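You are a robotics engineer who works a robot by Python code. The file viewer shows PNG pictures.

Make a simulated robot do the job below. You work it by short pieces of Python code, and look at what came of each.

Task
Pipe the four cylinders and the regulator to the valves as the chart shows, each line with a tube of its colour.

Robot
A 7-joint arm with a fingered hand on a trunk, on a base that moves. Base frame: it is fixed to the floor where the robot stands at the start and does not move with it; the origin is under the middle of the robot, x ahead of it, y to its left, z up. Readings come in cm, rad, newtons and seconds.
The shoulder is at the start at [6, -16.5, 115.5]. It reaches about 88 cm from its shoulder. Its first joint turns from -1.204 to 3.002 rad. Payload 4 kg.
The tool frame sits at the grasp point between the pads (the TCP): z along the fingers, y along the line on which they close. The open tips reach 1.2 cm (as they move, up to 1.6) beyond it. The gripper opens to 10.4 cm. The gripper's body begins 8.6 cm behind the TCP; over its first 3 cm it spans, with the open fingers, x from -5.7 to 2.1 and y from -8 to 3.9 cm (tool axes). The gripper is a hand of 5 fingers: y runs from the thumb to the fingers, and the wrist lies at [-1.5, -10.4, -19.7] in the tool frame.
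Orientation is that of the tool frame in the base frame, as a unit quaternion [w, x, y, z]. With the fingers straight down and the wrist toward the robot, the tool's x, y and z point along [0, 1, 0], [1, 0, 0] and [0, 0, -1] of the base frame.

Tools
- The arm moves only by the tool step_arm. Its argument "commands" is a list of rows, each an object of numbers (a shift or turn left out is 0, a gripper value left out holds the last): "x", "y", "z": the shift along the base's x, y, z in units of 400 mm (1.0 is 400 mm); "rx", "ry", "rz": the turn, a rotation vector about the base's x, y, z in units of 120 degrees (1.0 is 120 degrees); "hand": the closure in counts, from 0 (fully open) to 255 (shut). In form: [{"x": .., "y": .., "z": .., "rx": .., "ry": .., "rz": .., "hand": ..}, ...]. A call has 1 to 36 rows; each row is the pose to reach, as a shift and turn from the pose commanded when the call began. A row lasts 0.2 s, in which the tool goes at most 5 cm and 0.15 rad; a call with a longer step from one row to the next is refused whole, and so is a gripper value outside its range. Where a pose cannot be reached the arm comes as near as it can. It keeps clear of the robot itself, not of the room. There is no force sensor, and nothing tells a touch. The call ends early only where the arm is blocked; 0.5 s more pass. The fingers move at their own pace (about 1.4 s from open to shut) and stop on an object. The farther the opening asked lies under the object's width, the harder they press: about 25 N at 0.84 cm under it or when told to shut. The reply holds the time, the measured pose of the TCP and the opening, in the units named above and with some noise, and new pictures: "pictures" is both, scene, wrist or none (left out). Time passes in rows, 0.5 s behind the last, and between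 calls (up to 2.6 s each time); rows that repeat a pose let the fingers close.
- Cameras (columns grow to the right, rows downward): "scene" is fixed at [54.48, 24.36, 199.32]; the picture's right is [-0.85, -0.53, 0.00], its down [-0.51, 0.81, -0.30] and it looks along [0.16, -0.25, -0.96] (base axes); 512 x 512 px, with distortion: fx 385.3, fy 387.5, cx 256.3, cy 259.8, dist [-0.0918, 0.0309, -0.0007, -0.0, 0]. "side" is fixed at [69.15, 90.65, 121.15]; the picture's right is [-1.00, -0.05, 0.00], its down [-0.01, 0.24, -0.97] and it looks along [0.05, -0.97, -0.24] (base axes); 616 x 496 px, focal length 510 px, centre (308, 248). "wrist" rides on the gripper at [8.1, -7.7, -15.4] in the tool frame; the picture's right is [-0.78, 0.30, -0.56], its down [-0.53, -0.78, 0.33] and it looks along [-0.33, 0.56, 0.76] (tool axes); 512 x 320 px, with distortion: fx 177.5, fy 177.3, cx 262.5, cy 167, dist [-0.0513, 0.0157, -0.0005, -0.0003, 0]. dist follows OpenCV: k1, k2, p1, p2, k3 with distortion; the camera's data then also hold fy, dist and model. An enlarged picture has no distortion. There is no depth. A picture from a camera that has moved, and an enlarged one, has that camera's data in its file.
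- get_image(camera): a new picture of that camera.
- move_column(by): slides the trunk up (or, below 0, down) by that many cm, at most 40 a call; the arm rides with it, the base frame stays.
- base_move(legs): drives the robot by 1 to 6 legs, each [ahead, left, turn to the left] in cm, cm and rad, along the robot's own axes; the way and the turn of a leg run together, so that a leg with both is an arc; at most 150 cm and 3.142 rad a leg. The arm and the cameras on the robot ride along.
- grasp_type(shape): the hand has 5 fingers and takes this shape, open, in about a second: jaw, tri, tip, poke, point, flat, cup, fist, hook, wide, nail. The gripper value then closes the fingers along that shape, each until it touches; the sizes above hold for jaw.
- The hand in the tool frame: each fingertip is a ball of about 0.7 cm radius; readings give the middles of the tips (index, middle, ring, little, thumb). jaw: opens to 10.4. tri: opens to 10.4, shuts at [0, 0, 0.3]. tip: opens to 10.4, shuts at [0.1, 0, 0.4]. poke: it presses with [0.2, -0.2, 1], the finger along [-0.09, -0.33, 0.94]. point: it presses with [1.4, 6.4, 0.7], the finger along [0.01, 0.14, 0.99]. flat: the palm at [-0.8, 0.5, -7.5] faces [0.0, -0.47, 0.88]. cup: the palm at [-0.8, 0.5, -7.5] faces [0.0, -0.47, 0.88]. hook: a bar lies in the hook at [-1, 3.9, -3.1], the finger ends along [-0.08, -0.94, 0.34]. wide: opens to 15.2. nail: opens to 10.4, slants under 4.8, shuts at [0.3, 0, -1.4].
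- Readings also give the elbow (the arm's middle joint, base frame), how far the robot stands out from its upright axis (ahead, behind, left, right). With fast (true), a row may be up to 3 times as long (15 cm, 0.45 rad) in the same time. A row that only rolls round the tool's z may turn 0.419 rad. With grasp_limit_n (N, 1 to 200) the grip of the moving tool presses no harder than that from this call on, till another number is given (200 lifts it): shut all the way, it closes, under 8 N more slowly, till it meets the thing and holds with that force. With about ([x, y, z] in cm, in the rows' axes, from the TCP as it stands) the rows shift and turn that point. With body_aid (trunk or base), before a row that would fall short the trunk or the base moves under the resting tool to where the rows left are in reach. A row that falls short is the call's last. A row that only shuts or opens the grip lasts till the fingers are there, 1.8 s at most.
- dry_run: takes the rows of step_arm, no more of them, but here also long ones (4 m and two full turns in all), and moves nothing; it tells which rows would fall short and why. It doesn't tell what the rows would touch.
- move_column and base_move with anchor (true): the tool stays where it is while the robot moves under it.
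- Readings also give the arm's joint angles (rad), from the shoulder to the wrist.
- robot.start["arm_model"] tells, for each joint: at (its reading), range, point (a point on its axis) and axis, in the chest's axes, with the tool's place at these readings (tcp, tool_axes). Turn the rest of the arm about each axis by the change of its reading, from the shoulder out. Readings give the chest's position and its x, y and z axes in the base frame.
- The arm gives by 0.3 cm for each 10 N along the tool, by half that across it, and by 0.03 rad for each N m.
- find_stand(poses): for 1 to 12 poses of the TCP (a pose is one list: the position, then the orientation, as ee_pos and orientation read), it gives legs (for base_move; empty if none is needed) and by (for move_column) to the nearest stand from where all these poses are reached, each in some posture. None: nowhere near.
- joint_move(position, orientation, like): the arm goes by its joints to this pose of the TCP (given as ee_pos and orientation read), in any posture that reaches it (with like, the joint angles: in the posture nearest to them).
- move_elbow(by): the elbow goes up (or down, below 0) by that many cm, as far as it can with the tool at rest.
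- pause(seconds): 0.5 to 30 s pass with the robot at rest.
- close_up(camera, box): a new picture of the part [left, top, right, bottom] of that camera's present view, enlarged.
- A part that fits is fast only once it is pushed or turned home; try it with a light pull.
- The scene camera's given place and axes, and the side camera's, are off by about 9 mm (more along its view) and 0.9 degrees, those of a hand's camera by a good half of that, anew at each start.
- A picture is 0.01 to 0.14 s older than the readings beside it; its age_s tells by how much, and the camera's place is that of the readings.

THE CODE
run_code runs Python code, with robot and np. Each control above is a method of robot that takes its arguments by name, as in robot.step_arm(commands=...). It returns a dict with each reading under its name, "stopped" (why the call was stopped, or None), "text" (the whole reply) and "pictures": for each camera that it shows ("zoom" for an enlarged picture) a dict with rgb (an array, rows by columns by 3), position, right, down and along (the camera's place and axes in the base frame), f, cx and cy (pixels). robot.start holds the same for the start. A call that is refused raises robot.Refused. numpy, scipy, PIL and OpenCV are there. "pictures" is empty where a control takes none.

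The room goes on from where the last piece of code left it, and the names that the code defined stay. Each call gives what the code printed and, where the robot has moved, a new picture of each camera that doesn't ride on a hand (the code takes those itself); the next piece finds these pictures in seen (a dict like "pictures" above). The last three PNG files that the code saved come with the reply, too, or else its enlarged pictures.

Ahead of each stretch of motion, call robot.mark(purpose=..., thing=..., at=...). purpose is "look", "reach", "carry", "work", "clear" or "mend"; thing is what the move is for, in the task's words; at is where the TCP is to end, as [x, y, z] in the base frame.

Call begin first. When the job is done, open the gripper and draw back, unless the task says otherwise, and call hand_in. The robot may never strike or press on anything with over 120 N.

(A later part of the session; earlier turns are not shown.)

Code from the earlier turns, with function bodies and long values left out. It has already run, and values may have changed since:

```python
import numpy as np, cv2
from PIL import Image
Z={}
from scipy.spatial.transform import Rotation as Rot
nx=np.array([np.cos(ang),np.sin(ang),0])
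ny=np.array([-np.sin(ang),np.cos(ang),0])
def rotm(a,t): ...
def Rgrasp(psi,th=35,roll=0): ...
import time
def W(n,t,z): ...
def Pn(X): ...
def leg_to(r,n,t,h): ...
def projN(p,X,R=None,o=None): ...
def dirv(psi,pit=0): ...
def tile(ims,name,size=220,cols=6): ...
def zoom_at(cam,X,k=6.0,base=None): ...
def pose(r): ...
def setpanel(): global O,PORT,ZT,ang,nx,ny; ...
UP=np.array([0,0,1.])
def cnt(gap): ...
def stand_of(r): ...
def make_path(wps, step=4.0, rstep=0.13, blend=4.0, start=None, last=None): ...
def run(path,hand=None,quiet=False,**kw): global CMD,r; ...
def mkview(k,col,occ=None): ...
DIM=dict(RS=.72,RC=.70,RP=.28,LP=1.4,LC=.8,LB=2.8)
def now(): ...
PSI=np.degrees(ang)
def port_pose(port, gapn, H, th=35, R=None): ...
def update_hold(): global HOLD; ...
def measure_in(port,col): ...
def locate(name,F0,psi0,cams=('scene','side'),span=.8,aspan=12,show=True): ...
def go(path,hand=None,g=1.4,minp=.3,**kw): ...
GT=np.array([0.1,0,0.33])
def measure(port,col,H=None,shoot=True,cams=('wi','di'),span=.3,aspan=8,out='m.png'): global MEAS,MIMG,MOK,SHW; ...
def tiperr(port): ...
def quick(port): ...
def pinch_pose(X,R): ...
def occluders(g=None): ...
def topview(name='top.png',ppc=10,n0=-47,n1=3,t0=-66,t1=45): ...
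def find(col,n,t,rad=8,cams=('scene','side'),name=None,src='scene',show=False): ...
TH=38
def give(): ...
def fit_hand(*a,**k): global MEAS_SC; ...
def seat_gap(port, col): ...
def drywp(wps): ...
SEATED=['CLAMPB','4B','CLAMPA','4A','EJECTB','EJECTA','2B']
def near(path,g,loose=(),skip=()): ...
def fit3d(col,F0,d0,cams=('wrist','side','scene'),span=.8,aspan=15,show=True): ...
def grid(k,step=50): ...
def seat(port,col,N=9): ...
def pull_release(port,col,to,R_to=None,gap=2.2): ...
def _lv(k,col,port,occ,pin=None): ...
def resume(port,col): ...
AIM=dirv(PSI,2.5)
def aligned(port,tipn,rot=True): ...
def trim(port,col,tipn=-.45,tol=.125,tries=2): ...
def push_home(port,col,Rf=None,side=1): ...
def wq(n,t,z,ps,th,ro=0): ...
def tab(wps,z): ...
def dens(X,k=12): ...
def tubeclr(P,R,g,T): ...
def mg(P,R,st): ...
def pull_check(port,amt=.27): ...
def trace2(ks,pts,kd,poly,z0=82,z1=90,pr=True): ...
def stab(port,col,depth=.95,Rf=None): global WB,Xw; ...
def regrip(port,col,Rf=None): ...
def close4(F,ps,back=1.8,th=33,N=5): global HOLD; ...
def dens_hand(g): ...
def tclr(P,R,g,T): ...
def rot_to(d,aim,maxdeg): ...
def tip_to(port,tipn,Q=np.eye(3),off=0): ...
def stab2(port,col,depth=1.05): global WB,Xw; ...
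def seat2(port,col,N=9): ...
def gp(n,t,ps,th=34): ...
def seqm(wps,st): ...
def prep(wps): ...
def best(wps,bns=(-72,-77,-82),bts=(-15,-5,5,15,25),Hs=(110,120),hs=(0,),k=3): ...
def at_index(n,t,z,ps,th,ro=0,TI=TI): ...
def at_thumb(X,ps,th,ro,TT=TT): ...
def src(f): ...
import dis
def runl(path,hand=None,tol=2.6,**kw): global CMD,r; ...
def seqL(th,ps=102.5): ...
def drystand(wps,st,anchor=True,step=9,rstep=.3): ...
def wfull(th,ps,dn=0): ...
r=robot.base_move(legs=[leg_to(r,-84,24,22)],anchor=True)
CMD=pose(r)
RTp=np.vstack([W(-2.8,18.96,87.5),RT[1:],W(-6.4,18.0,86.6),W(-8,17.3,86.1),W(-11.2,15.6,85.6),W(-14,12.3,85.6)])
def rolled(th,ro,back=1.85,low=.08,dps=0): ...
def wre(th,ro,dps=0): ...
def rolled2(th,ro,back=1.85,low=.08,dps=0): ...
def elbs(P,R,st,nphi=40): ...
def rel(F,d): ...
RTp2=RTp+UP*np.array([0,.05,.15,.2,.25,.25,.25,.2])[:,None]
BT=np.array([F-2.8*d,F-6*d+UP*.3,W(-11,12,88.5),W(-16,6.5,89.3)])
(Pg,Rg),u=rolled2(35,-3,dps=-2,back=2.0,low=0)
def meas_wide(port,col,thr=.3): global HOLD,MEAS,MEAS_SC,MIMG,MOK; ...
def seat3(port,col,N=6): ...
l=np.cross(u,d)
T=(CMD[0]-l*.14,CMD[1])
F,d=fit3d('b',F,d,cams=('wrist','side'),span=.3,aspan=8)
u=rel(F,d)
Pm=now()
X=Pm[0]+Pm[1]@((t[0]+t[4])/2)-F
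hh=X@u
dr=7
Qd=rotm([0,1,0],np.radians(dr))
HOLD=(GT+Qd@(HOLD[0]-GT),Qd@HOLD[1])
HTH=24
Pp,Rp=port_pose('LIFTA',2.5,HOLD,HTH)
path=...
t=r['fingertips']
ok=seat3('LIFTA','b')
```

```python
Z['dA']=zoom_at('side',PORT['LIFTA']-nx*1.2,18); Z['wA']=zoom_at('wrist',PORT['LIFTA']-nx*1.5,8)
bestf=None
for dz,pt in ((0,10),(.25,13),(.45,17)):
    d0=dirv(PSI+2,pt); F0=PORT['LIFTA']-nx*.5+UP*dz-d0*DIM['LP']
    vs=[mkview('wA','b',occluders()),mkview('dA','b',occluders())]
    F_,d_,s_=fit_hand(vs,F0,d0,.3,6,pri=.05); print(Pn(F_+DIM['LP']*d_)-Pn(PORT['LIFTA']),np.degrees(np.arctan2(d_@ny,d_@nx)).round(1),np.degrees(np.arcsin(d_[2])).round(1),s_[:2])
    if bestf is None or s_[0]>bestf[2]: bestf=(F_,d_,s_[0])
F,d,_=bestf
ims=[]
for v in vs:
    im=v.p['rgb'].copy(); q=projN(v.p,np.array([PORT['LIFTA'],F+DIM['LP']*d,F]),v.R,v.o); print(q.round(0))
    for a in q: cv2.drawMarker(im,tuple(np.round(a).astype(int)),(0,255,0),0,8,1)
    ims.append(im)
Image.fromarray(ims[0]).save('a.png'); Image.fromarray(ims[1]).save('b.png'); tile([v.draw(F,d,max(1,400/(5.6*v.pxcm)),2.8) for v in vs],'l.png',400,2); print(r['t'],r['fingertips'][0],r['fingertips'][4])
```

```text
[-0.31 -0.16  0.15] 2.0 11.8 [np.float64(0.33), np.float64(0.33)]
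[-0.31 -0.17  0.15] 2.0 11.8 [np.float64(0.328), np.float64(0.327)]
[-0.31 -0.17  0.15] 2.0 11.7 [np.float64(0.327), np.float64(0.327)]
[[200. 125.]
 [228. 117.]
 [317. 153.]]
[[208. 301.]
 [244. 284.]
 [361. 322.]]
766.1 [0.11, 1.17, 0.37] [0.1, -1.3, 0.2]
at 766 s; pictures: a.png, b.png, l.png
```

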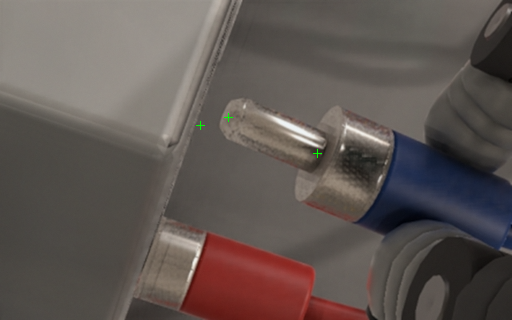

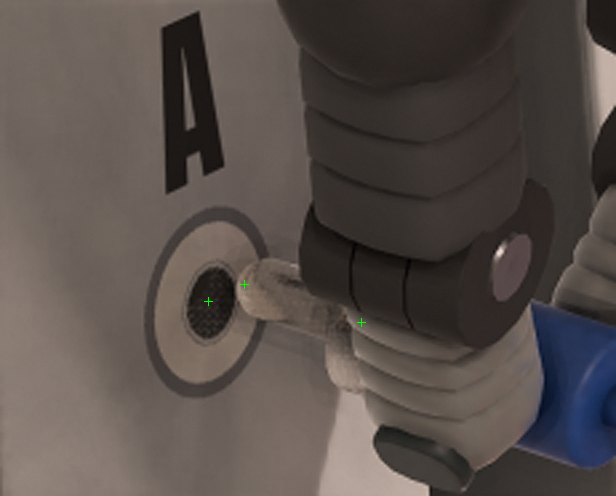

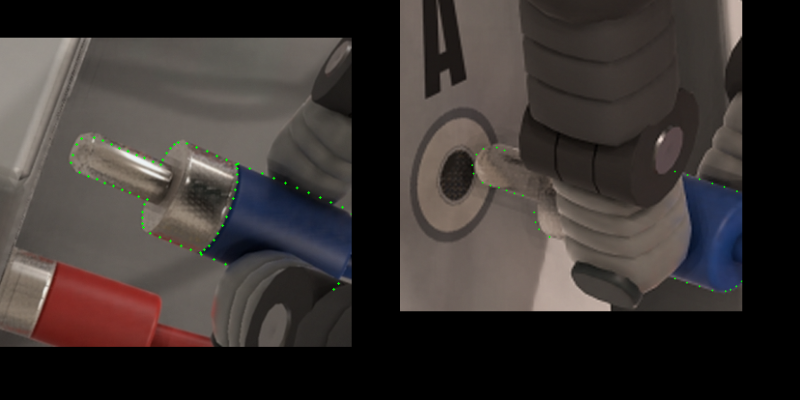

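```python
MEAS=(F+ny*.04,d); update_hold()
run([tip_to('LIFTA',-.25,off=-ny*.01+UP*0.0)],quiet=True,grasp_limit_n=7)
MEAS=(CMD[0]+CMD[1]@HOLD[0],CMD[1]@HOLD[1]); print(tiperr('LIFTA'),AIM@UP)
ok=stab2('LIFTA','b'); print(ok,r['joint angles'])
Image.fromarray(zoom_at('side',PORT['LIFTA']-nx*1.2,14)['rgb']).save('b.png')
```

```text
[-0.25 -0.01  0.  ] 0.043619387365336
LIFTA tip [ 0.27  0.19 -0.35] yaw 0.8 pitch 0.5 | pinch back 1.92 up 0.01 | match [0.49, 0.6] [ 0.04  0.08 -0.04] fit [0.17 0.17 0.17]
in pinch [0.11, 1.17, 0.37] [-0.08, -1.1, 0.24] 767.7
False [1.553, 0.195, -1.662, 0.225, -2.173, 1.639, -1.005]
at 768 s; pictures: scene, side, m.png, b.png
```

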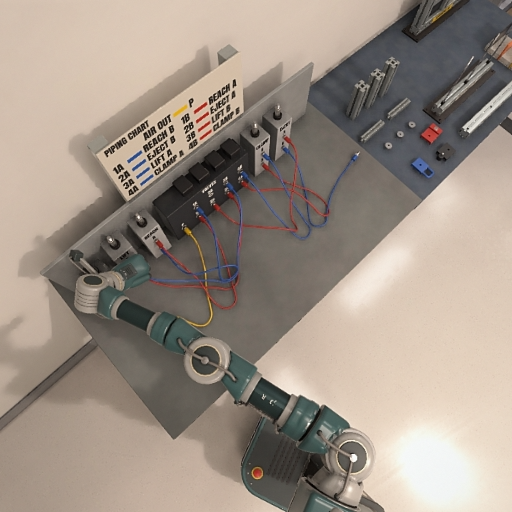

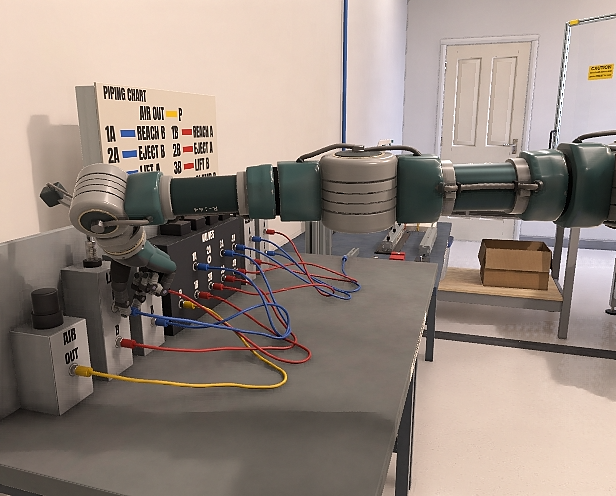

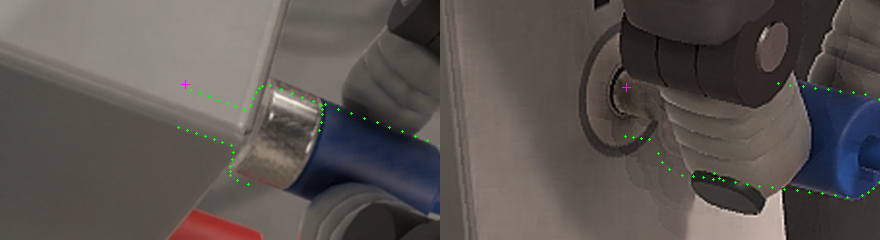

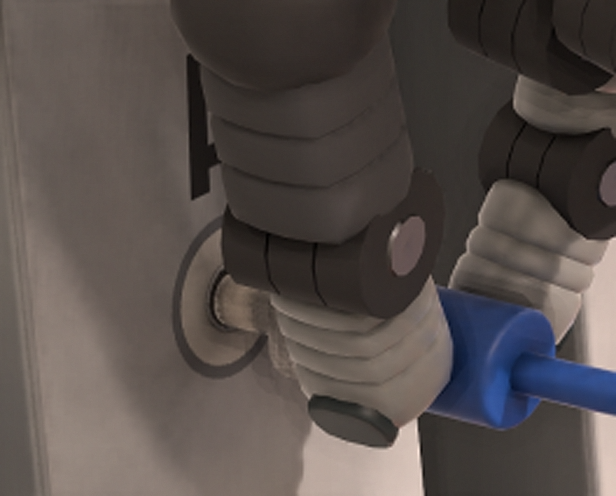

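```python
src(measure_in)
Z['dA']=zoom_at('side',PORT['LIFTA']-nx*1.2,14); Z['wA']=zoom_at('wrist',PORT['LIFTA']-nx*1.5,8)
Image.fromarray(Z['wA']['rgb']).save('a.png')
vs=[mkview('wA','b',occluders()),mkview('dA','b',occluders())]
for dep in (0,.15,.3,.45,.6):
    for yaw in (0,4):
        d0=dirv(PSI+yaw,4); F0=PORT['LIFTA']-d0*(DIM['LP']-dep)
        print(dep,yaw,[projN(v.p,np.array([F0-.81*d0,F0-2.8*d0]),v.R,v.o).round(0).tolist() for v in vs])
print(Pn(now()[0]),Pn(CMD[0]))
```

```text
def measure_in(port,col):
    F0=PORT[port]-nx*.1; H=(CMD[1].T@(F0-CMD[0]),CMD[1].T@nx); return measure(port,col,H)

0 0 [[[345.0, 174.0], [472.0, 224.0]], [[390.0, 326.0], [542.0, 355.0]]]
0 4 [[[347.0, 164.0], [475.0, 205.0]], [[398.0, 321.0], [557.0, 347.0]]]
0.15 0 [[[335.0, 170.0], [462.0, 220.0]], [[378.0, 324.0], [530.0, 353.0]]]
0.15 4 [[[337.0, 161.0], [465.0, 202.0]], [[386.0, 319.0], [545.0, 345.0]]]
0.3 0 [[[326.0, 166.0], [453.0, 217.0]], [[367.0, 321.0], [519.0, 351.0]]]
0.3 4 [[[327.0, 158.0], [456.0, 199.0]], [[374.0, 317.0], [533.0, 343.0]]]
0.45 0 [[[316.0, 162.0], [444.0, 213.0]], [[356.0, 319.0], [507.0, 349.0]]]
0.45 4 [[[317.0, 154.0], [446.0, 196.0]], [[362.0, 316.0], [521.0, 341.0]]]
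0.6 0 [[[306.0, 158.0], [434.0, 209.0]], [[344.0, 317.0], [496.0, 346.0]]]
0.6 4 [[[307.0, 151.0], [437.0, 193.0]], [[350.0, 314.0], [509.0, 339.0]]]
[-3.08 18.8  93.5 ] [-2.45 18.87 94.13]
at 768 s; pictures: a.png
```

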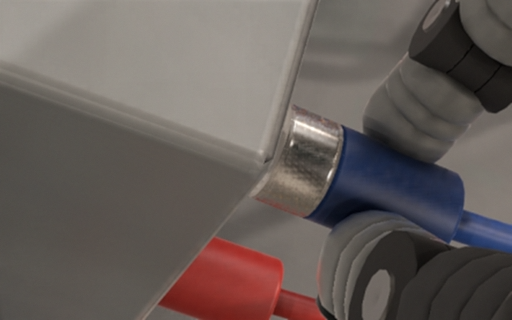

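```python
print(give()@np.array([nx,ny,UP]).T)
P0,R0=CMD; runl([(P0+UP*.25,R0),(P0+UP*.5,R0)],255,grasp_limit_n=8)
Z['dA']=zoom_at('side',PORT['LIFTA']-nx*1.2,14); Z['wA']=zoom_at('wrist',PORT['LIFTA']-nx*1.5,8)
Image.fromarray(Z['wA']['rgb']).save('a.png'); Image.fromarray(Z['dA']['rgb']).save('b.png'); print(Pn(now()[0]),Pn(CMD[0]))
```

```text
[ 0.33 -0.12  0.15]
lag [0.66 0.   0.41] [0.11, 1.17, 0.37] [0.01, -1.22, 0.31]
[-2.99 18.81 94.  ] [-2.45 18.87 94.63]
at 769 s; pictures: scene, side, a.png, b.png
```

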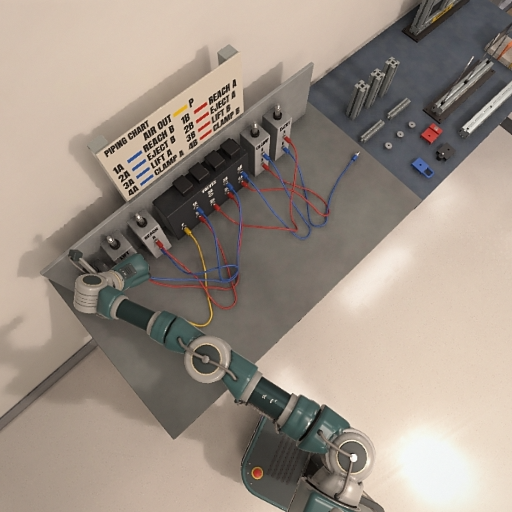

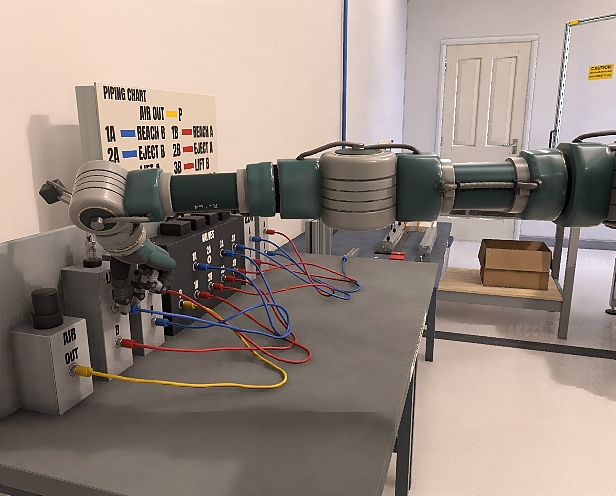

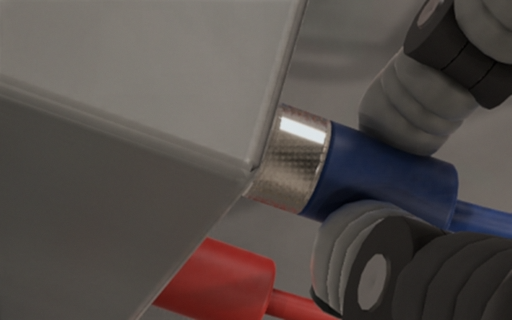

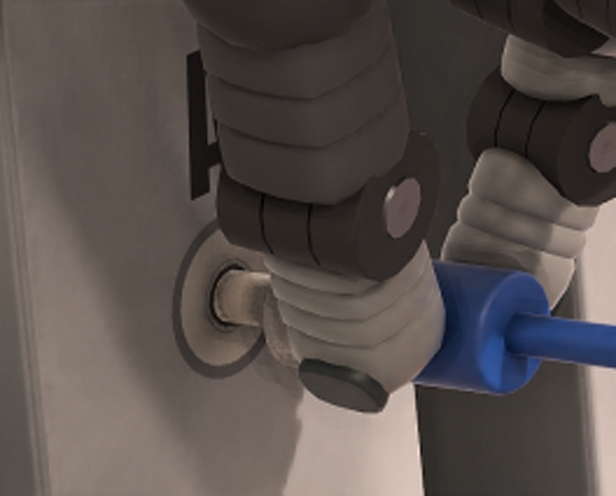

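```python
Pa,Ra=now(); print(np.degrees(Rot.from_matrix(Ra@CMD[1].T).as_rotvec())@np.array([nx,ny,UP]).T, r['joint angles'], 'theta',np.degrees(np.arcsin(Ra[2,0])))
C=(Pa+pose(r)[0])/2+Ra@GT; print(Pn(C))
th0=np.degrees(np.arcsin(Ra[2,0]))
def lean(dth,dn,dz=0):
    R=rotm(-ny,np.radians(dth))@Ra; return pinch_pose(C+nx*dn+UP*dz,R)
A=lean(3,.15,.03); B=lean(6,.5,.05); print(np.degrees(np.arcsin(B[1][2,0]))); print(drywp([A,B])[:40])
runl([A,B],255,grasp_limit_n=8); print(r['joint angles'])
Z['dA']=zoom_at('side',PORT['LIFTA']-nx*1.2,14); Z['wA']=zoom_at('wrist',PORT['LIFTA']-nx*1.5,8)
Image.fromarray(Z['wA']['rgb']).save('a.png'); Image.fromarray(Z['dA']['rgb']).save('b.png'); print(Pn(now()[0]),Pn(CMD[0]))
```

```text
[-0.23 -5.76  1.37] [1.56, 0.201, -1.662, 0.237, -2.175, 1.649, -1.004] theta 15.176593489038298
[-2.87 18.82 93.82]
21.15915410637171
every row is in reach
fingertips at the 
Traceback (most recent call last):
  File "code355", line 7, in <module>
    runl([A,B],255,grasp_limit_n=8); print(r['joint angles'])
    ~~~~^^^^^^^^^^^^^^^^^^^^^^^^^^^
  File "code313", line 3, in runl
    r=robot.step_arm(commands=rows_of(path,hand),**kw); CMD=path[-1]
Refused: row 1 steps farther than a row can; nothing moved
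at 769 s; pictures: scene, side
```

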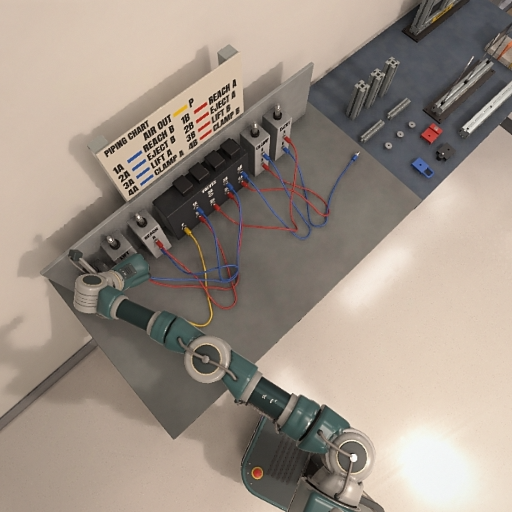

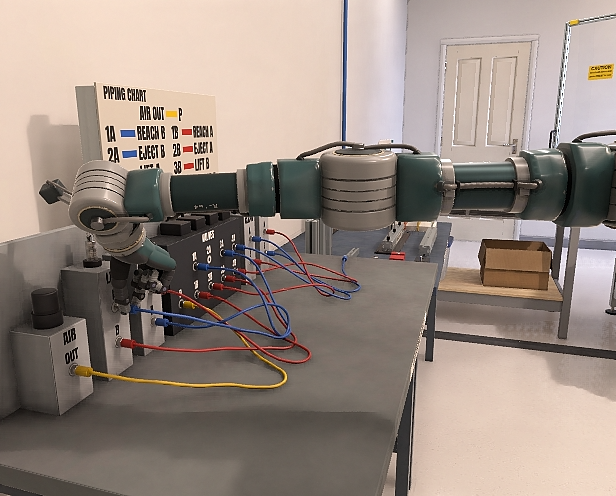

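```python
tx=robot.dry_run(commands=[{'x':0}])['text']; print(tx)
t=np.array(r['fingertips']); print('actual',(Pa+t@Ra.T).round(1).tolist()); print('my CMD',(CMD[0]+t@CMD[1].T).round(1).tolist())
```

```text
every row is in reach
fingertips at the last pose, as now bent (base frame): [[99.9, 15.6, 94.0], [98.0, 17.6, 99.8], [96.3, 18.4, 99.9], [95.1, 19.0, 100.1], [100.6, 17.8, 94.0]]
actual [[100.0, 15.4, 93.7], [98.1, 17.6, 99.5], [96.5, 18.4, 99.7], [95.3, 18.9, 99.8], [100.7, 17.7, 93.7]]
my CMD [[100.5, 15.4, 94.3], [99.2, 17.4, 100.3], [97.6, 18.2, 100.7], [96.5, 18.7, 100.9], [101.2, 17.6, 94.3]]
at 769 s; pictures: scene, side
```

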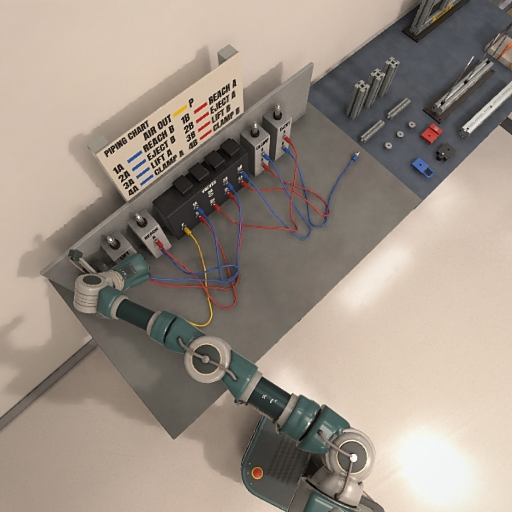

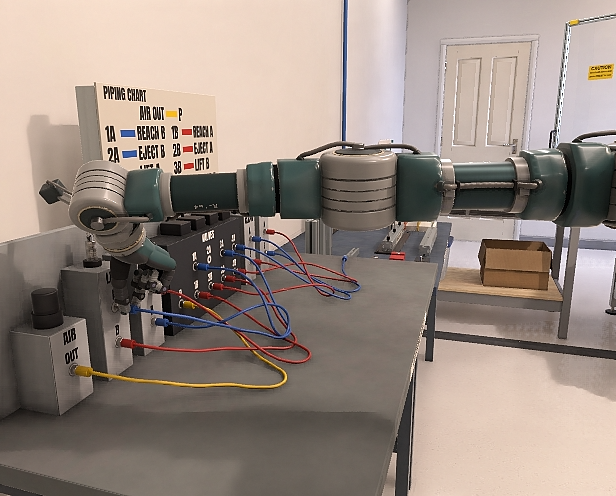

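```python
import re,ast
def sync():
    global CMD
    tx=robot.dry_run(commands=[{'x':0}])['text']; Xd=np.array(ast.literal_eval(tx.split('(base frame):')[1].strip().split('\n')[0])); t=np.array(r['fingertips'])
    Rs=[now()[1] for _ in range(3)]+[pose(r)[1]]; R=Rot.from_matrix(np.array(Rs)).mean().as_matrix(); CMD=((Xd-t@R.T).mean(0),R); print('cmd',Pn(CMD[0]))
sync(); Ra=CMD[1]; C=CMD[0]+Ra@GT
A=lean(3,.2,0); B=lean(6,.55,-.02)
runl([A,B],255,grasp_limit_n=8); print(r['joint angles'])
Z['dA']=zoom_at('side',PORT['LIFTA']-nx*1.2,14); Z['wA']=zoom_at('wrist',PORT['LIFTA']-nx*1.5,8)
Image.fromarray(Z['wA']['rgb']).save('a.png'); Image.fromarray(Z['dA']['rgb']).save('b.png'); print(Pn(now()[0]),Pn(CMD[0]))
```

```text
cmd [-3.16 18.85 94.3 ]
lag [-0.12 -0.04 -0.08] [0.22, 0.44, 0.3] [0.22, -0.7, 0.09]
[1.567, 0.347, -1.674, 0.555, -2.203, 1.665, -0.794]
[-2.39 18.82 94.19] [-2.64 18.85 94.26]
at 769 s; pictures: scene, side, a.png, b.png
```

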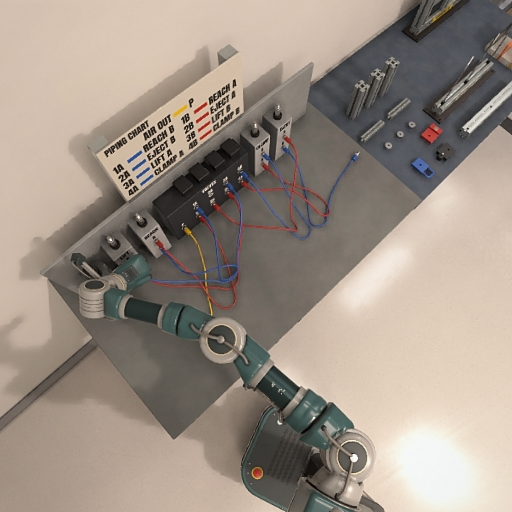

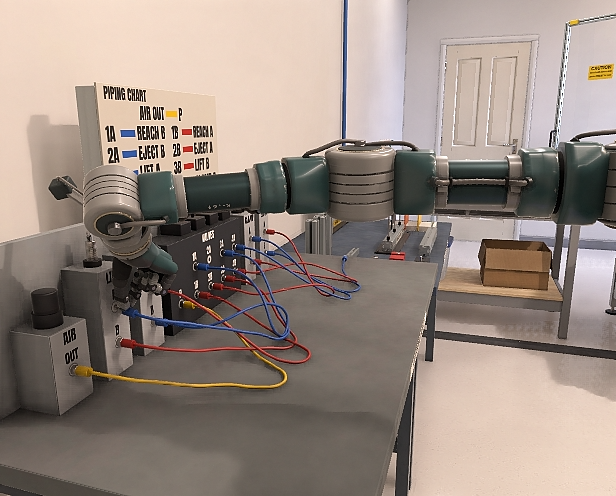

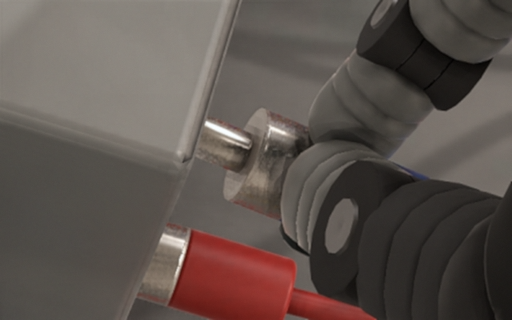

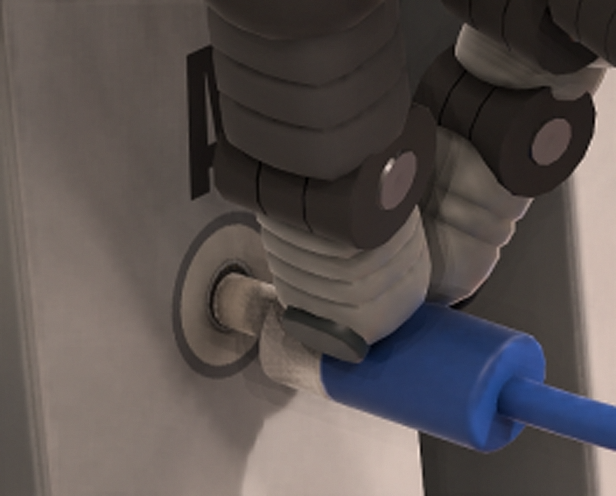

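```python
d0=dirv(PSI,12); F0=PORT['LIFTA']-d0*(DIM['LP']-.38)
F,d=fit3d('b',F0,d0,cams=('wrist','side'),span=.25,aspan=6); MEAS=(F,d); print(tiperr('LIFTA'),TH); u=rel(F,d)
print(' '.join([ i.argrepr for i in dis.get_instructions(push_home) if i.argrepr]))
```

```text
[-1.33 19.28 93.45] psi -6.9 pitch 8.5 [np.float64(0.373), np.float64(0.365)]
[-0.01  0.16  0.11] 38
index back 0.58 left -1.00 up 0.64 dist 1.19
thumb back 0.67 left 0.14 up 0.85 dist 0.86
mid back 0.62 left -0.43 up 0.74 dist 0.86
MEAS F, d Rf to L1 Rgrasp + NULL PSI TH to L2 Rf Rf Rot align_vectors + NULL|self nx d 0 as_matrix + NULL|self Q pose_from + NULL Z 'wi' Pm, Rm Pm SHW + CMD 0 - 0.5 * off pinch_pose + NULL F 2.05 d * - UP 0.04 * + Q T Rf @ T, T 0 off - T 1 T robot mark + NULL|self 'work' 'push the plug home in ' port + PORT port nx 2.1 * - round + NULL|self 1 tolist + NULL|self ('purpose', 'thing', 'at') make_path + NULL T 0.8 0.12 ('step', 'rstep') pre F DIM 'LP' d * + tip tiperr + NULL port 0 dep PORT port nx dep * + Q, T 0 tip - @ + A give + NULL g DIM 'LP' dep - rem nx g nx @ 1.5 * 0.25 + * ny min + NULL max + NULL g ny @ 1.4 * 0.2 + 0.17 0.66 * + UP g 2 * 0.75 * + g Rot from_matrix + NULL|self Q as_rotvec + NULL|self rv np linalg norm + NULL|self rv 0.125 bool(>) to L3 T 0 A + 2 / g 0.08 * + Rot from_rotvec + NULL|self rv 2 / as_matrix + NULL|self T 1 @ to L4 mid rem 0.95 bool(>) to L5 A, g 0.5 * + nx max + NULL 0.05 rem 0.85 - * + Rf to L6 deep T mid + A, g 0.15 * + Rf + deep + A, g 0.6 * + nx max + NULL 0.05 rem 0.8 - * + Rf A, g + nx rem 0.55 - * + Rf A, g + nx rem 0.22 - * + Rf A, g + nx rem 0.25 + * + Rf + tail run + NULL pre, T + tail + None len + NULL pre 1 + * 255 len + NULL tail * + 25 True ('grasp_limit_n', 'quiet') print + NULL 'lead' Pn + NULL O g + round + NULL|self 2 r 'fingertips'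 0 r 'fingertips' 4 'err' Pn + NULL now + NULL 0 Pn + NULL CMD 0 - round + NULL|self 2 quick + NULL port
at 769 s; pictures: l.png
```

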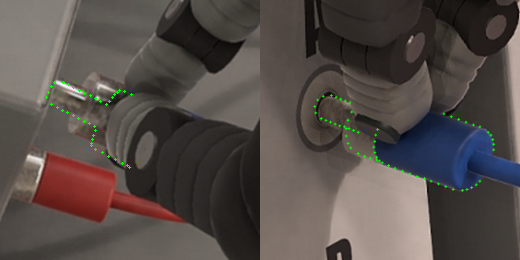

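```python
port='LIFTA'; d0=dirv(PSI,11); F0=PORT[port]-d0*(DIM['LP']-.35); Rf=Rgrasp(PSI,TH)
Q=Rot.align_vectors([nx],[d0])[0].as_matrix(); T=pinch_pose(F0-2.05*d0+UP*.06,Q.T@Rf)
print(np.degrees(np.arcsin(T[1][2,0])),Pn(T[0])); 
tail=make_path([T],step=.8,rstep=.12); near(tail,2.4,('LIFTA',)); print(drywp([T])[:30])
robot.mark(purpose='work',thing='firm grip on the plug in LIFT A',at=T[0].round(1).tolist())
run([CMD]+tail,cnt(2.4),quiet=True); time.sleep(.2)
measure(port,'b',(CMD[1].T@(F0-CMD[0]),CMD[1].T@d0),span=.3,aspan=6,out='m.png'); u=rel(*MEAS); print(r['joint angles'],give()@np.array([nx,ny,UP]).T)
```

```text
49.000000000000014 [-3.3  18.96 93.16]
Traceback (most recent call last):
  File "code359", line 4, in <module>
    tail=make_path([T],step=.8,rstep=.12); near(tail,2.4,('LIFTA',)); print(drywp([T])[:30])
                                           ~~~~^^^^^^^^^^^^^^^^^^^^^
  File "code133", line 15, in near
    for nm,c,q in obst(loose):
                  ~~~~^^^^^^^
  File "code133", line 6, in obst
    for nm,(F_,ps_) in loose:
        ^^^^^^^^^^^
ValueError: too many values to unpack (expected 2)
at 769 s; pictures: none, as the robot has not moved
```

```python
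T=pinch_pose(F0-2.05*d0+UP*.06,Rgrasp(PSI,46)); tail=make_path([T],step=.8,rstep=.12); near(tail,2.4); print(drywp([T])[:30])
robot.mark(purpose='work',thing='firm grip on the plug in LIFT A',at=T[0].round(1).tolist())
run([CMD]+tail,cnt(2.4),quiet=True); time.sleep(.2)
measure(port,'b',(CMD[1].T@(F0-CMD[0]),CMD[1].T@d0),span=.3,aspan=6,out='m.png'); u=rel(*MEAS); print(r['joint angles'],give()@np.array([nx,ny,UP]).T)
```

```text
near: {}
every row is in reach
fingerti
LIFTA tip [0.31 0.06 0.16] yaw 4.2 pitch 11.2 | pinch back 2.06 up -0.38 | match [0.73, 0.6] [-0.07  0.08 -0.07] fit [0.32 0.32 0.32]
index back 2.05 left -1.83 up -0.38 dist 1.87
thumb back 1.87 left 2.06 up -0.27 dist 2.08
mid back 1.96 left 0.12 up -0.33 dist 0.35
[1.527, 0.604, -1.765, 1.171, -2.478, 1.599, -0.244] [ 0.24 -0.08  0.23]
at 772 s; pictures: scene, side, m.png
```

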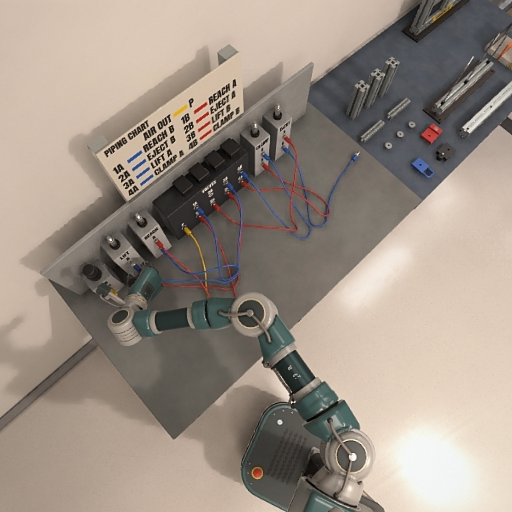

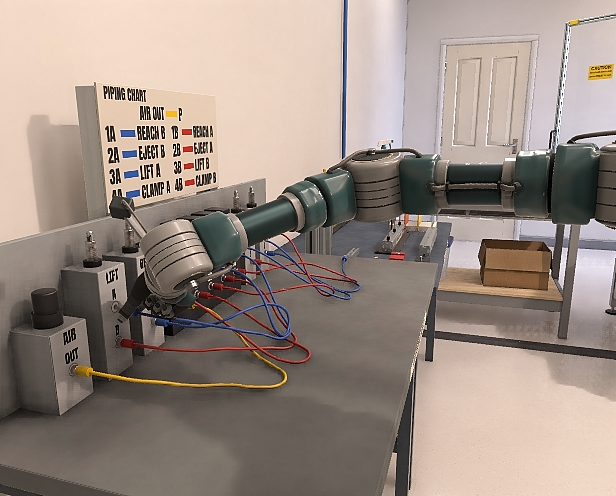

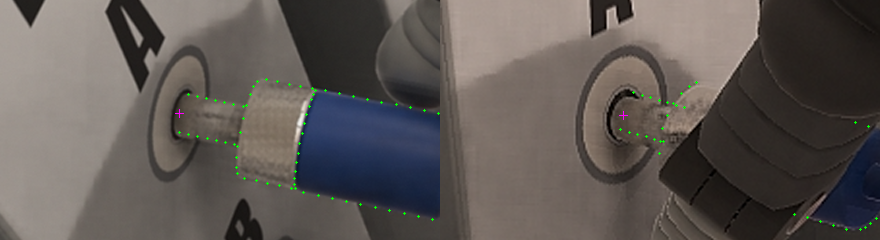

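```python
F,d=MEAS; MEAS=(F-UP*.06,d)
im=push_home('LIFTA','b'); g,_=seat_gap('LIFTA','b'); Image.fromarray(im).save('a.png')
d0=dirv(PSI,0); F0=PORT['LIFTA']-d0*max(g,0)
measure('LIFTA','b',(CMD[1].T@(F0-CMD[0]),CMD[1].T@d0),span=.25,aspan=6,out='m.png')
```

```text
lead [0.61 0.17 0.18] [0.12, 1.21, 0.4] [-0.76, -0.94, 0.12] err [-0.72 -0.19 -0.09]
LIFTA stand-off 0.65 (edge 0.01)
LIFTA tip [0.69 0.08 0.12] yaw 4.4 pitch -2.8 | pinch back 1.71 up -0.17 | match [0.81, 0.61] [-0.07 -0.08  0.03] fit [0.16 0.16 0.16]
at 775 s; pictures: scene, side, a.png, m.png
```

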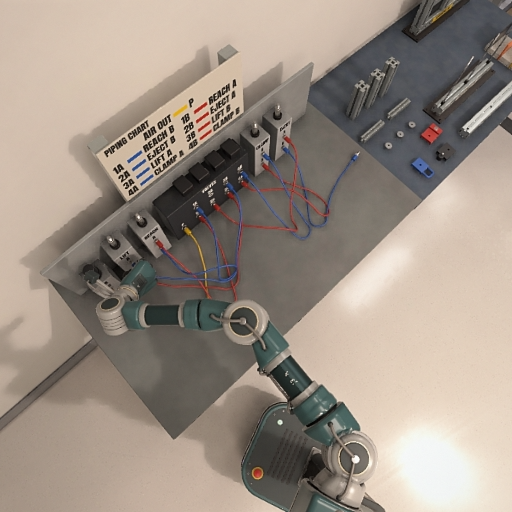

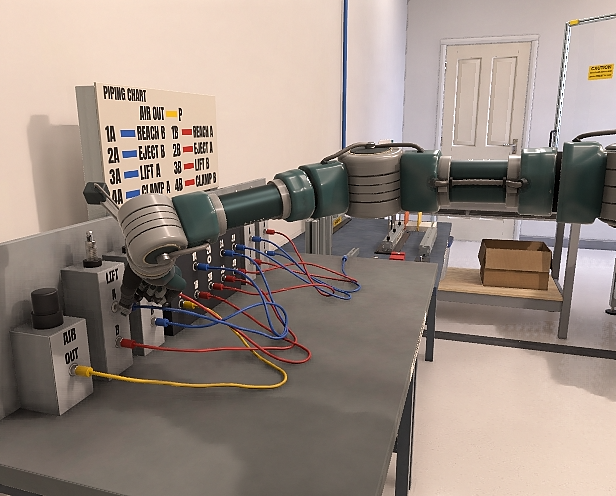

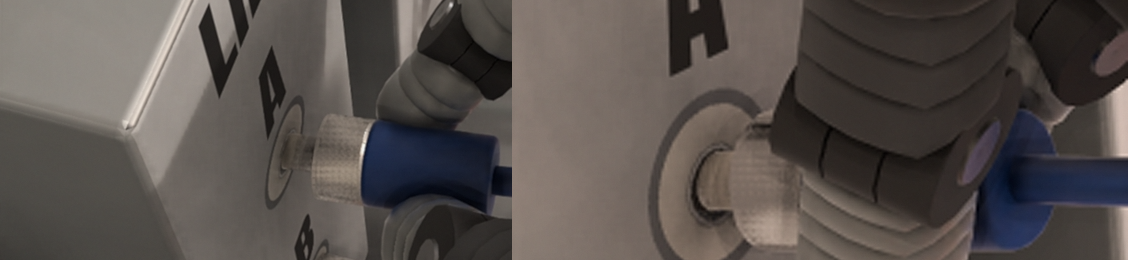

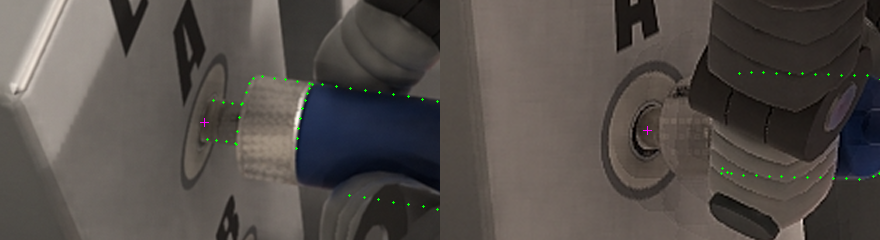

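```python
P0,R0=CMD
runl([(P0+ny*.2-UP*.2,R0),(P0+nx*.15+ny*.33-UP*.3,R0),(P0+nx*.4+ny*.36-UP*.3,R0)],255,grasp_limit_n=25)
im=quick('LIFTA'); g,_=seat_gap('LIFTA','b'); Image.fromarray(im).save('a.png')
F0=PORT['LIFTA']-d0*.15
measure('LIFTA','b',(CMD[1].T@(F0-CMD[0]),CMD[1].T@d0),span=.4,aspan=6,out='m.png')
```

```text
lag [ 0.53  0.45 -0.16] [0.1, 1.27, 0.39] [-0.8, -0.9, 0.04]
LIFTA stand-off 0.87 (edge 0.02)
LIFTA tip [ 1.31 -0.06  0.14] yaw 2.8 pitch 1.8 | pinch back 1.67 up -0.18 | match [0.43, 0.6] [-0.07 -0.08  0.03] fit [0.16 0.16 0.16]
at 776 s; pictures: scene, side, a.png, m.png
```

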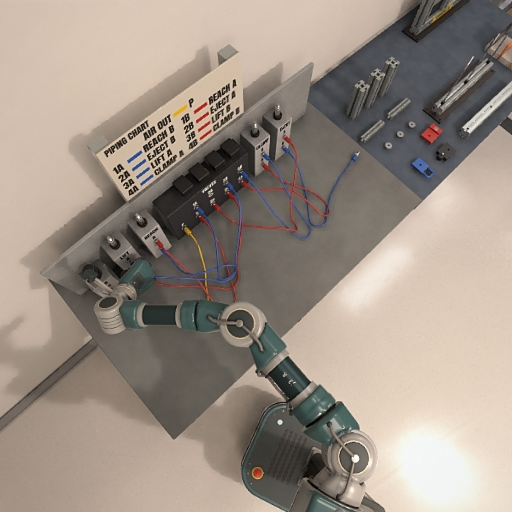

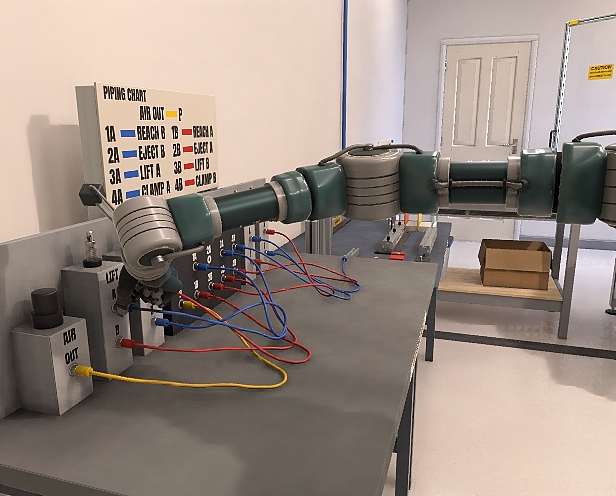

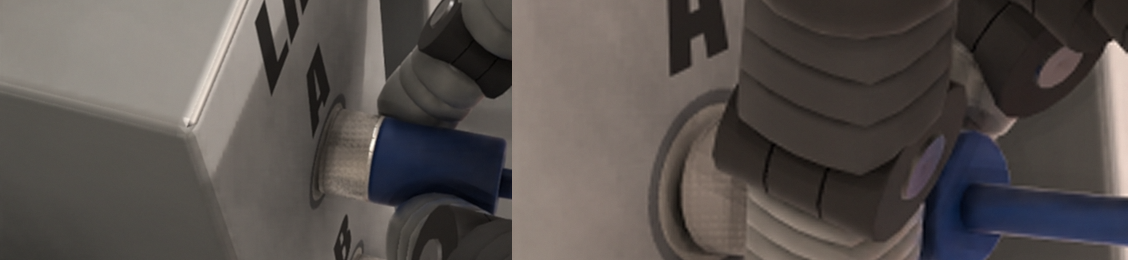

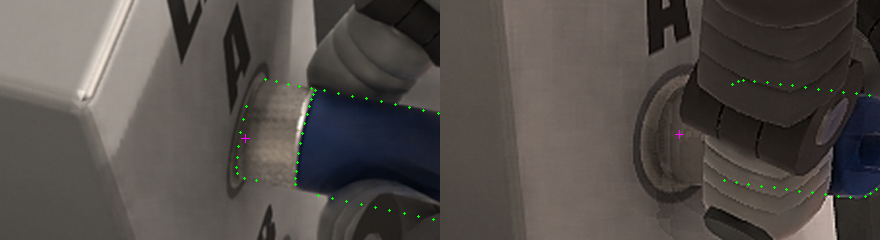

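```python
F,ps=find('b',-18,-63,6,name='B4b',show=True); F4,ps4=F.copy(),ps; print(Pn(F),ps-PSI); topview()
a=zoom_at('scene',W(-23,-42,84),5)['rgb']; b=zoom_at('side',W(-23,-42,84),8)['rgb']
Image.fromarray(np.hstack([a[:496],b[:496]])).save('a.png')
```

```text
found [([-17.8, -62.9], -80, np.float64(0.41))]
B4b [-17.77 -62.93  82.64] psi 279.9 score 0.35
[-17.77 -62.93  82.64] -80.11766855851317
at 776 s; pictures: l.png, top.png, a.png
```

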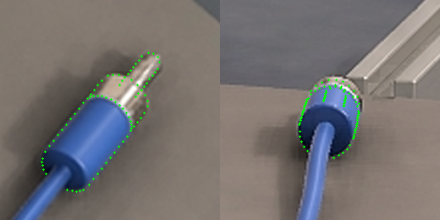

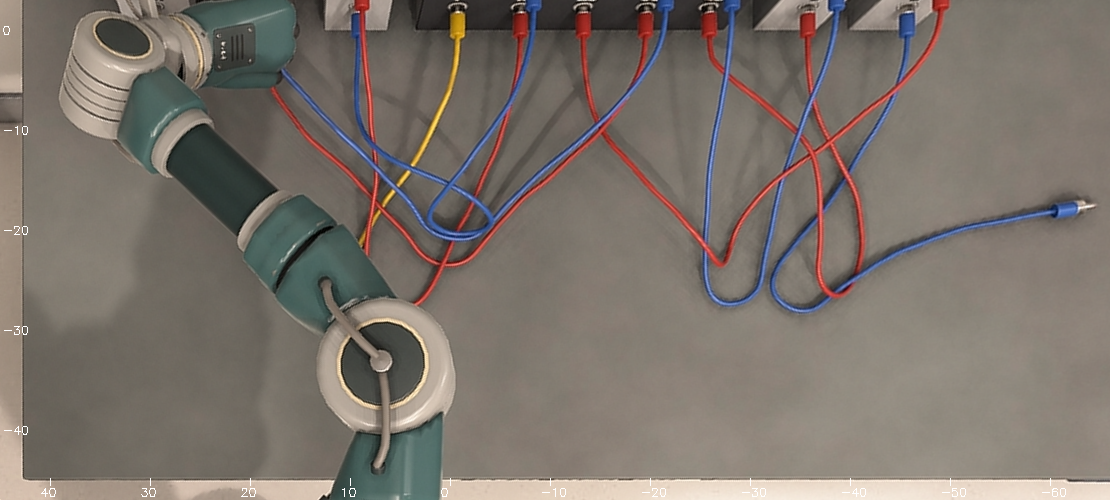

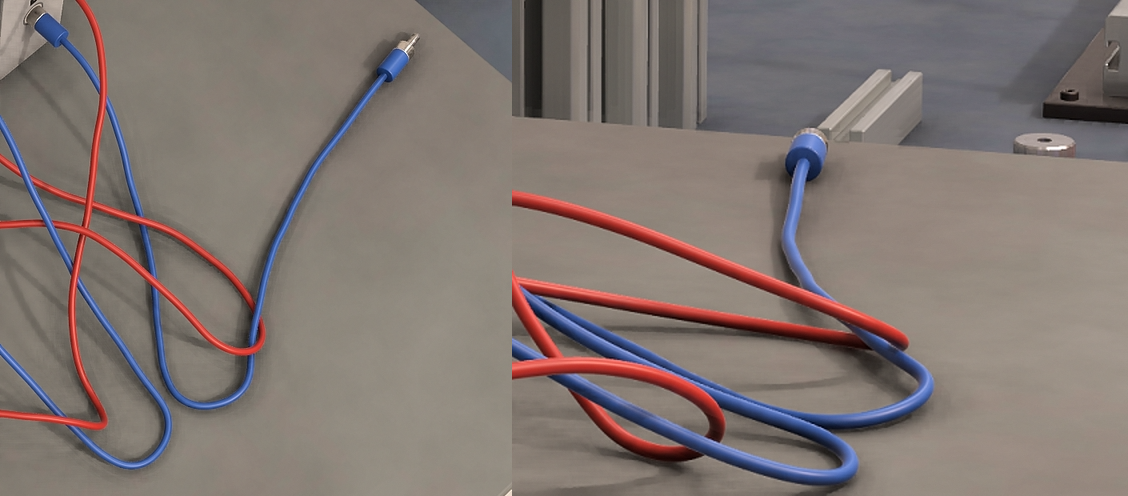

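```python
def seq2(th=32,ps_=-80.1):
    G=gp(-17.77,-62.93,ps_,th)
    return [(G[0]+UP*6,G[1]),G,(G[0]+UP*4,G[1]),wq(-13,-55,92,-55,th+3),wq(-11,-42,97,-12,th+5),wq(-10,-27,98,14,th+3),wq(-9,-15,97,10,th-3),wq(-7,-12,93.7,0,24),wq(-2.6,-12,93.8,0,12),wq(-3.2,-12,93.3,0,47),wq(-1,-11.5,93.8,0,38)]
t0=time.time()
res=best(seq2(),bns=(-72,-76,-80),bts=(-25,-18,-11,-4,3),Hs=(114.4,),hs=(-20,-10,0,10,22),k=16); print(res); print(time.time()-t0)
```

```text
[(0.33, -72, 3, 10, 114.4), (0.32, -76, -4, 10, 114.4), (0.3, -72, -4, 0, 114.4), (0.26, -76, -4, 22, 114.4), (0.25, -76, -11, 0, 114.4), (0.24, -72, -4, 10, 114.4), (0.24, -80, -11, 22, 114.4), (0.21, -76, -11, 10, 114.4), (0.2, -72, -11, 0, 114.4), (0.19, -72, 3, 22, 114.4), (0.19, -76, -11, 22, 114.4), (0.19, -80, -18, 22, 114.4), (0.17, -72, -11, -10, 114.4), (0.17, -72, -18, 0, 114.4), (0.16, -72, -11, 10, 114.4), (0.16, -76, -18, 10, 114.4)]
3.588874340057373
at 776 s; pictures: none, as the robot has not moved
```

```python
to=wq(-20,4,102,-28,33); print(drywp([wq(-5,19,98,0,38),to])[:30])
pull_release('LIFTA','b',to=to[0],R_to=to[1]); print(len(SEATED), r['joint angles']); seat_gap('3A','b'); seat_gap('LIFTB','r')
for st in [(-75,-4,10,114.4),(-76,-9,0,114.4),(-75,-7,5,114.4),(-74,0,12,114.4)]:
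    out=[]
    for th,ps_,dd in [(32,-80,(0,0)),(36,-88,(0,0)),(33,-82,(1.5,1.5)),(33,-82,(-1.5,-1.5)),(33,-82,(-1.5,1.5)),(33,-82,(1.5,-1.5))]:
        t=drystand(seq2(th,ps_),(st[0]+dd[0],st[1]+dd[1],st[2],st[3]),anchor=False); out.append('ok' if t.startswith('every') else t[18:70])
    print(st,out)
```

```text
every row is in reach
fingerti
pull lag [ 0.06  0.14 -0.05]
clear: panel [0.5, 0.0, 0.0] bench [9.0, 0.0, 0.0]
LIFTA stand-off 0.09 (edge 0.74)
17 [2.051, 0.949, -2.122, 1.681, -1.881, 2.028, 0.04]
3A stand-off 0.05 (edge 0.76)
LIFTB stand-off 0.05 (edge 0.55)
(-75, -4, 10, 114.4) ['ok', 'row 2, 3 (row 2: joint 4 at its end (1 is at the sho', 'ok', 'row 2 (row 2: joint 4 at its end (1 is at the should', 'row 2, 3 (row 2: joint 4 at its end (1 is at the sho', 'ok']
(-76, -9, 0, 114.4) ['row 9 (row 9: the arm is stretched; short by 0.5 cm ', 'row 1, 2, 3 (row 1: the arm is stretched; short by 0', 'ok', 'row 2, 3, 9 (row 2: the arm is stretched; short by 5', 'row 1, 2, 3, 9 (row 1: the arm is stretched; short b', 'ok']
(-75, -7, 5, 114.4) ['ok', 'row 2 (row 2: the arm is stretched; short by 3.0 cm ', 'ok', 'ok', 'row 2, 3 (row 2: the arm is stretched; short by 4.0 ', 'ok']
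(-74, 0, 12, 114.4) ['ok', 'row 1, 2, 3 (row 1: the arm is stretched; short by 0', 'ok', 'row 2 (row 2: the arm is stretched; short by 3.8 cm ', 'row 1, 2, 3 (row 1: the arm is stretched; short by 1', 'ok']
at 780 s; pictures: scene, side, a.png
```

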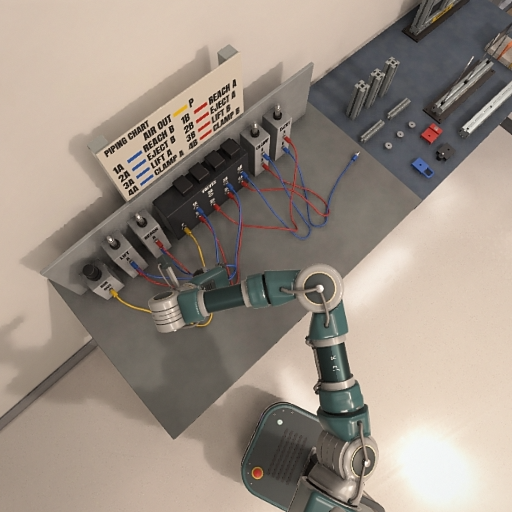

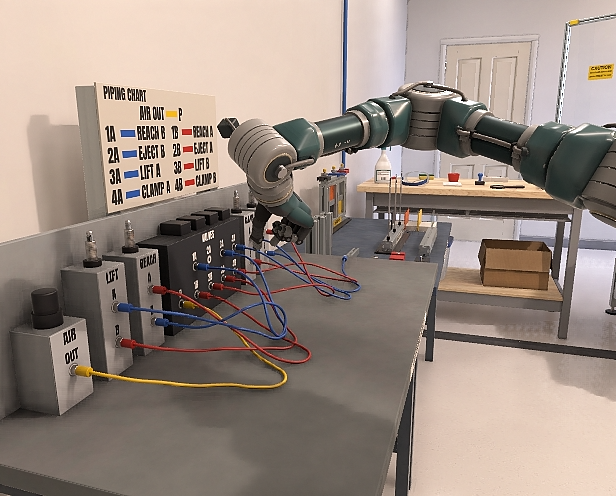

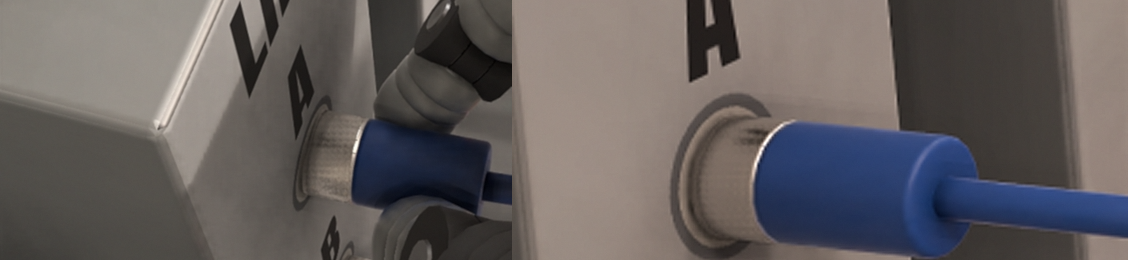

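```python
for st in [(-73,-8,10,114.4),(-73,-12,12,114.4),(-74,-14,18,114.4),(-72,-8,5,114.4),(-74,-8,10,108),(-74,-12,8,108),(-73,-17,22,114.4)]:
    out=[]
    for th,ps_,dd in [(32,-80,(0,0)),(36,-88,(0,0)),(33,-82,(1.5,1.5)),(33,-82,(-1.5,-1.5)),(33,-82,(-1.5,1.5)),(33,-82,(1.5,-1.5))]:
        t=drystand(seq2(th,ps_),(st[0]+dd[0],st[1]+dd[1],st[2],st[3]),anchor=False); out.append('ok' if t.startswith('every') else t[18:62])
    print(st,out,seqm(seq2(),st))
```

```text
(-73, -8, 10, 114.4) ['ok', 'ok', 'ok', 'ok', 'ok', 'ok'] 0.25
(-73, -12, 12, 114.4) ['ok', 'ok', 'ok', 'ok', 'ok', 'ok'] 0.2
(-74, -14, 18, 114.4) ['ok', 'ok', 'ok', 'ok', 'ok', 'ok'] 0.15
(-72, -8, 5, 114.4) ['ok', 'ok', 'ok', 'ok', 'ok', 'ok'] 0.23
(-74, -8, 10, 108) ['ok', 'ok', 'ok', 'ok', 'ok', 'ok'] 0.17
(-74, -12, 8, 108) ['ok', 'ok', 'ok', 'ok', 'ok', 'ok'] 0.15
(-73, -17, 22, 114.4) ['ok', 'ok', 'ok', 'ok', 'ok', 'ok'] 0.11
at 780 s; pictures: scene, side
```

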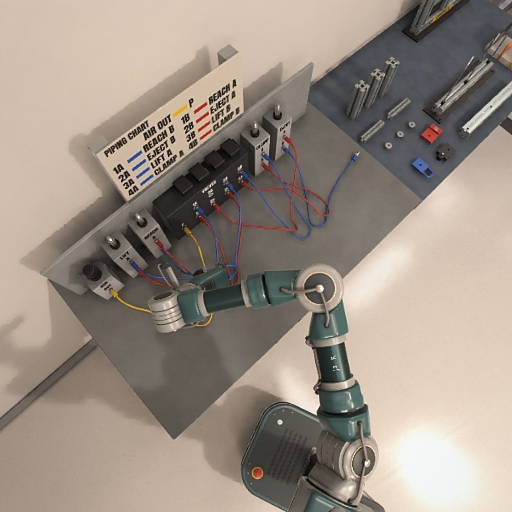

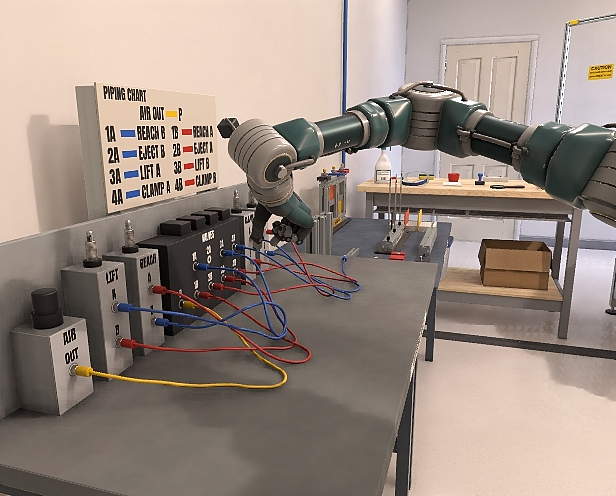

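```python
Gp=gp(-17.77,-62.93,-80.1,32)
robot.mark(purpose='reach',thing='free plug of the blue EJECT B tube',at=Gp[0].round(1).tolist())
r=robot.base_move(legs=[leg_to(r,-73.5,-8,8)]); CMD=pose(r); print(r['stopped'],stand_of(r),Pn(CMD[0]),r['joint angles'])
sync(); print(drywp(seq2(33))[:150])
F,ps=find('b',-17.8,-62.9,4,name='B4b',cams=('scene',),show=True); print(Pn(F),ps-PSI)
Fw,psw,ims=locate('B4w',F,ps,('wrist','scene'),.2,4,show=False); tile(ims,'a.png',260,2)
```

```text
None (np.float64(-73.02015962853541), np.float64(-8.785938344133262), np.float64(7.217570779752412), np.float64(114.19)) [-16.24 -43.77 101.87] [2.049, 0.951, -2.122, 1.681, -1.883, 2.028, 0.04]
cmd [-16.33 -43.8  102.08]
every row is in reach
fingertips at the last pose, as now bent (base frame): [[94.1, -15.0, 93.5], [90.9, -11.9, 97.1], [89.3, -11.1, 96.6], [88.1, -1
found []
Traceback (most recent call last):
  File "code367", line 5, in <module>
    F,ps=find('b',-17.8,-62.9,4,name='B4b',cams=('scene',),show=True); print(Pn(F),ps-PSI)
         ~~~~^^^^^^^^^^^^^^^^^^^^^^^^^^^^^^^^^^^^^^^^^^^^^^^^^^^^^^^^
  File "code74", line 12, in find
    F,ps,ims=locate(name or col.upper()+'x',c[0][1],c[0][2],cams,.2,4,show=False); ps=(ps-PSI+180)%360-180+PSI
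                                            ~^^^
IndexError: list index out of range
at 783 s; pictures: scene, side, 2416_zoom.png
```

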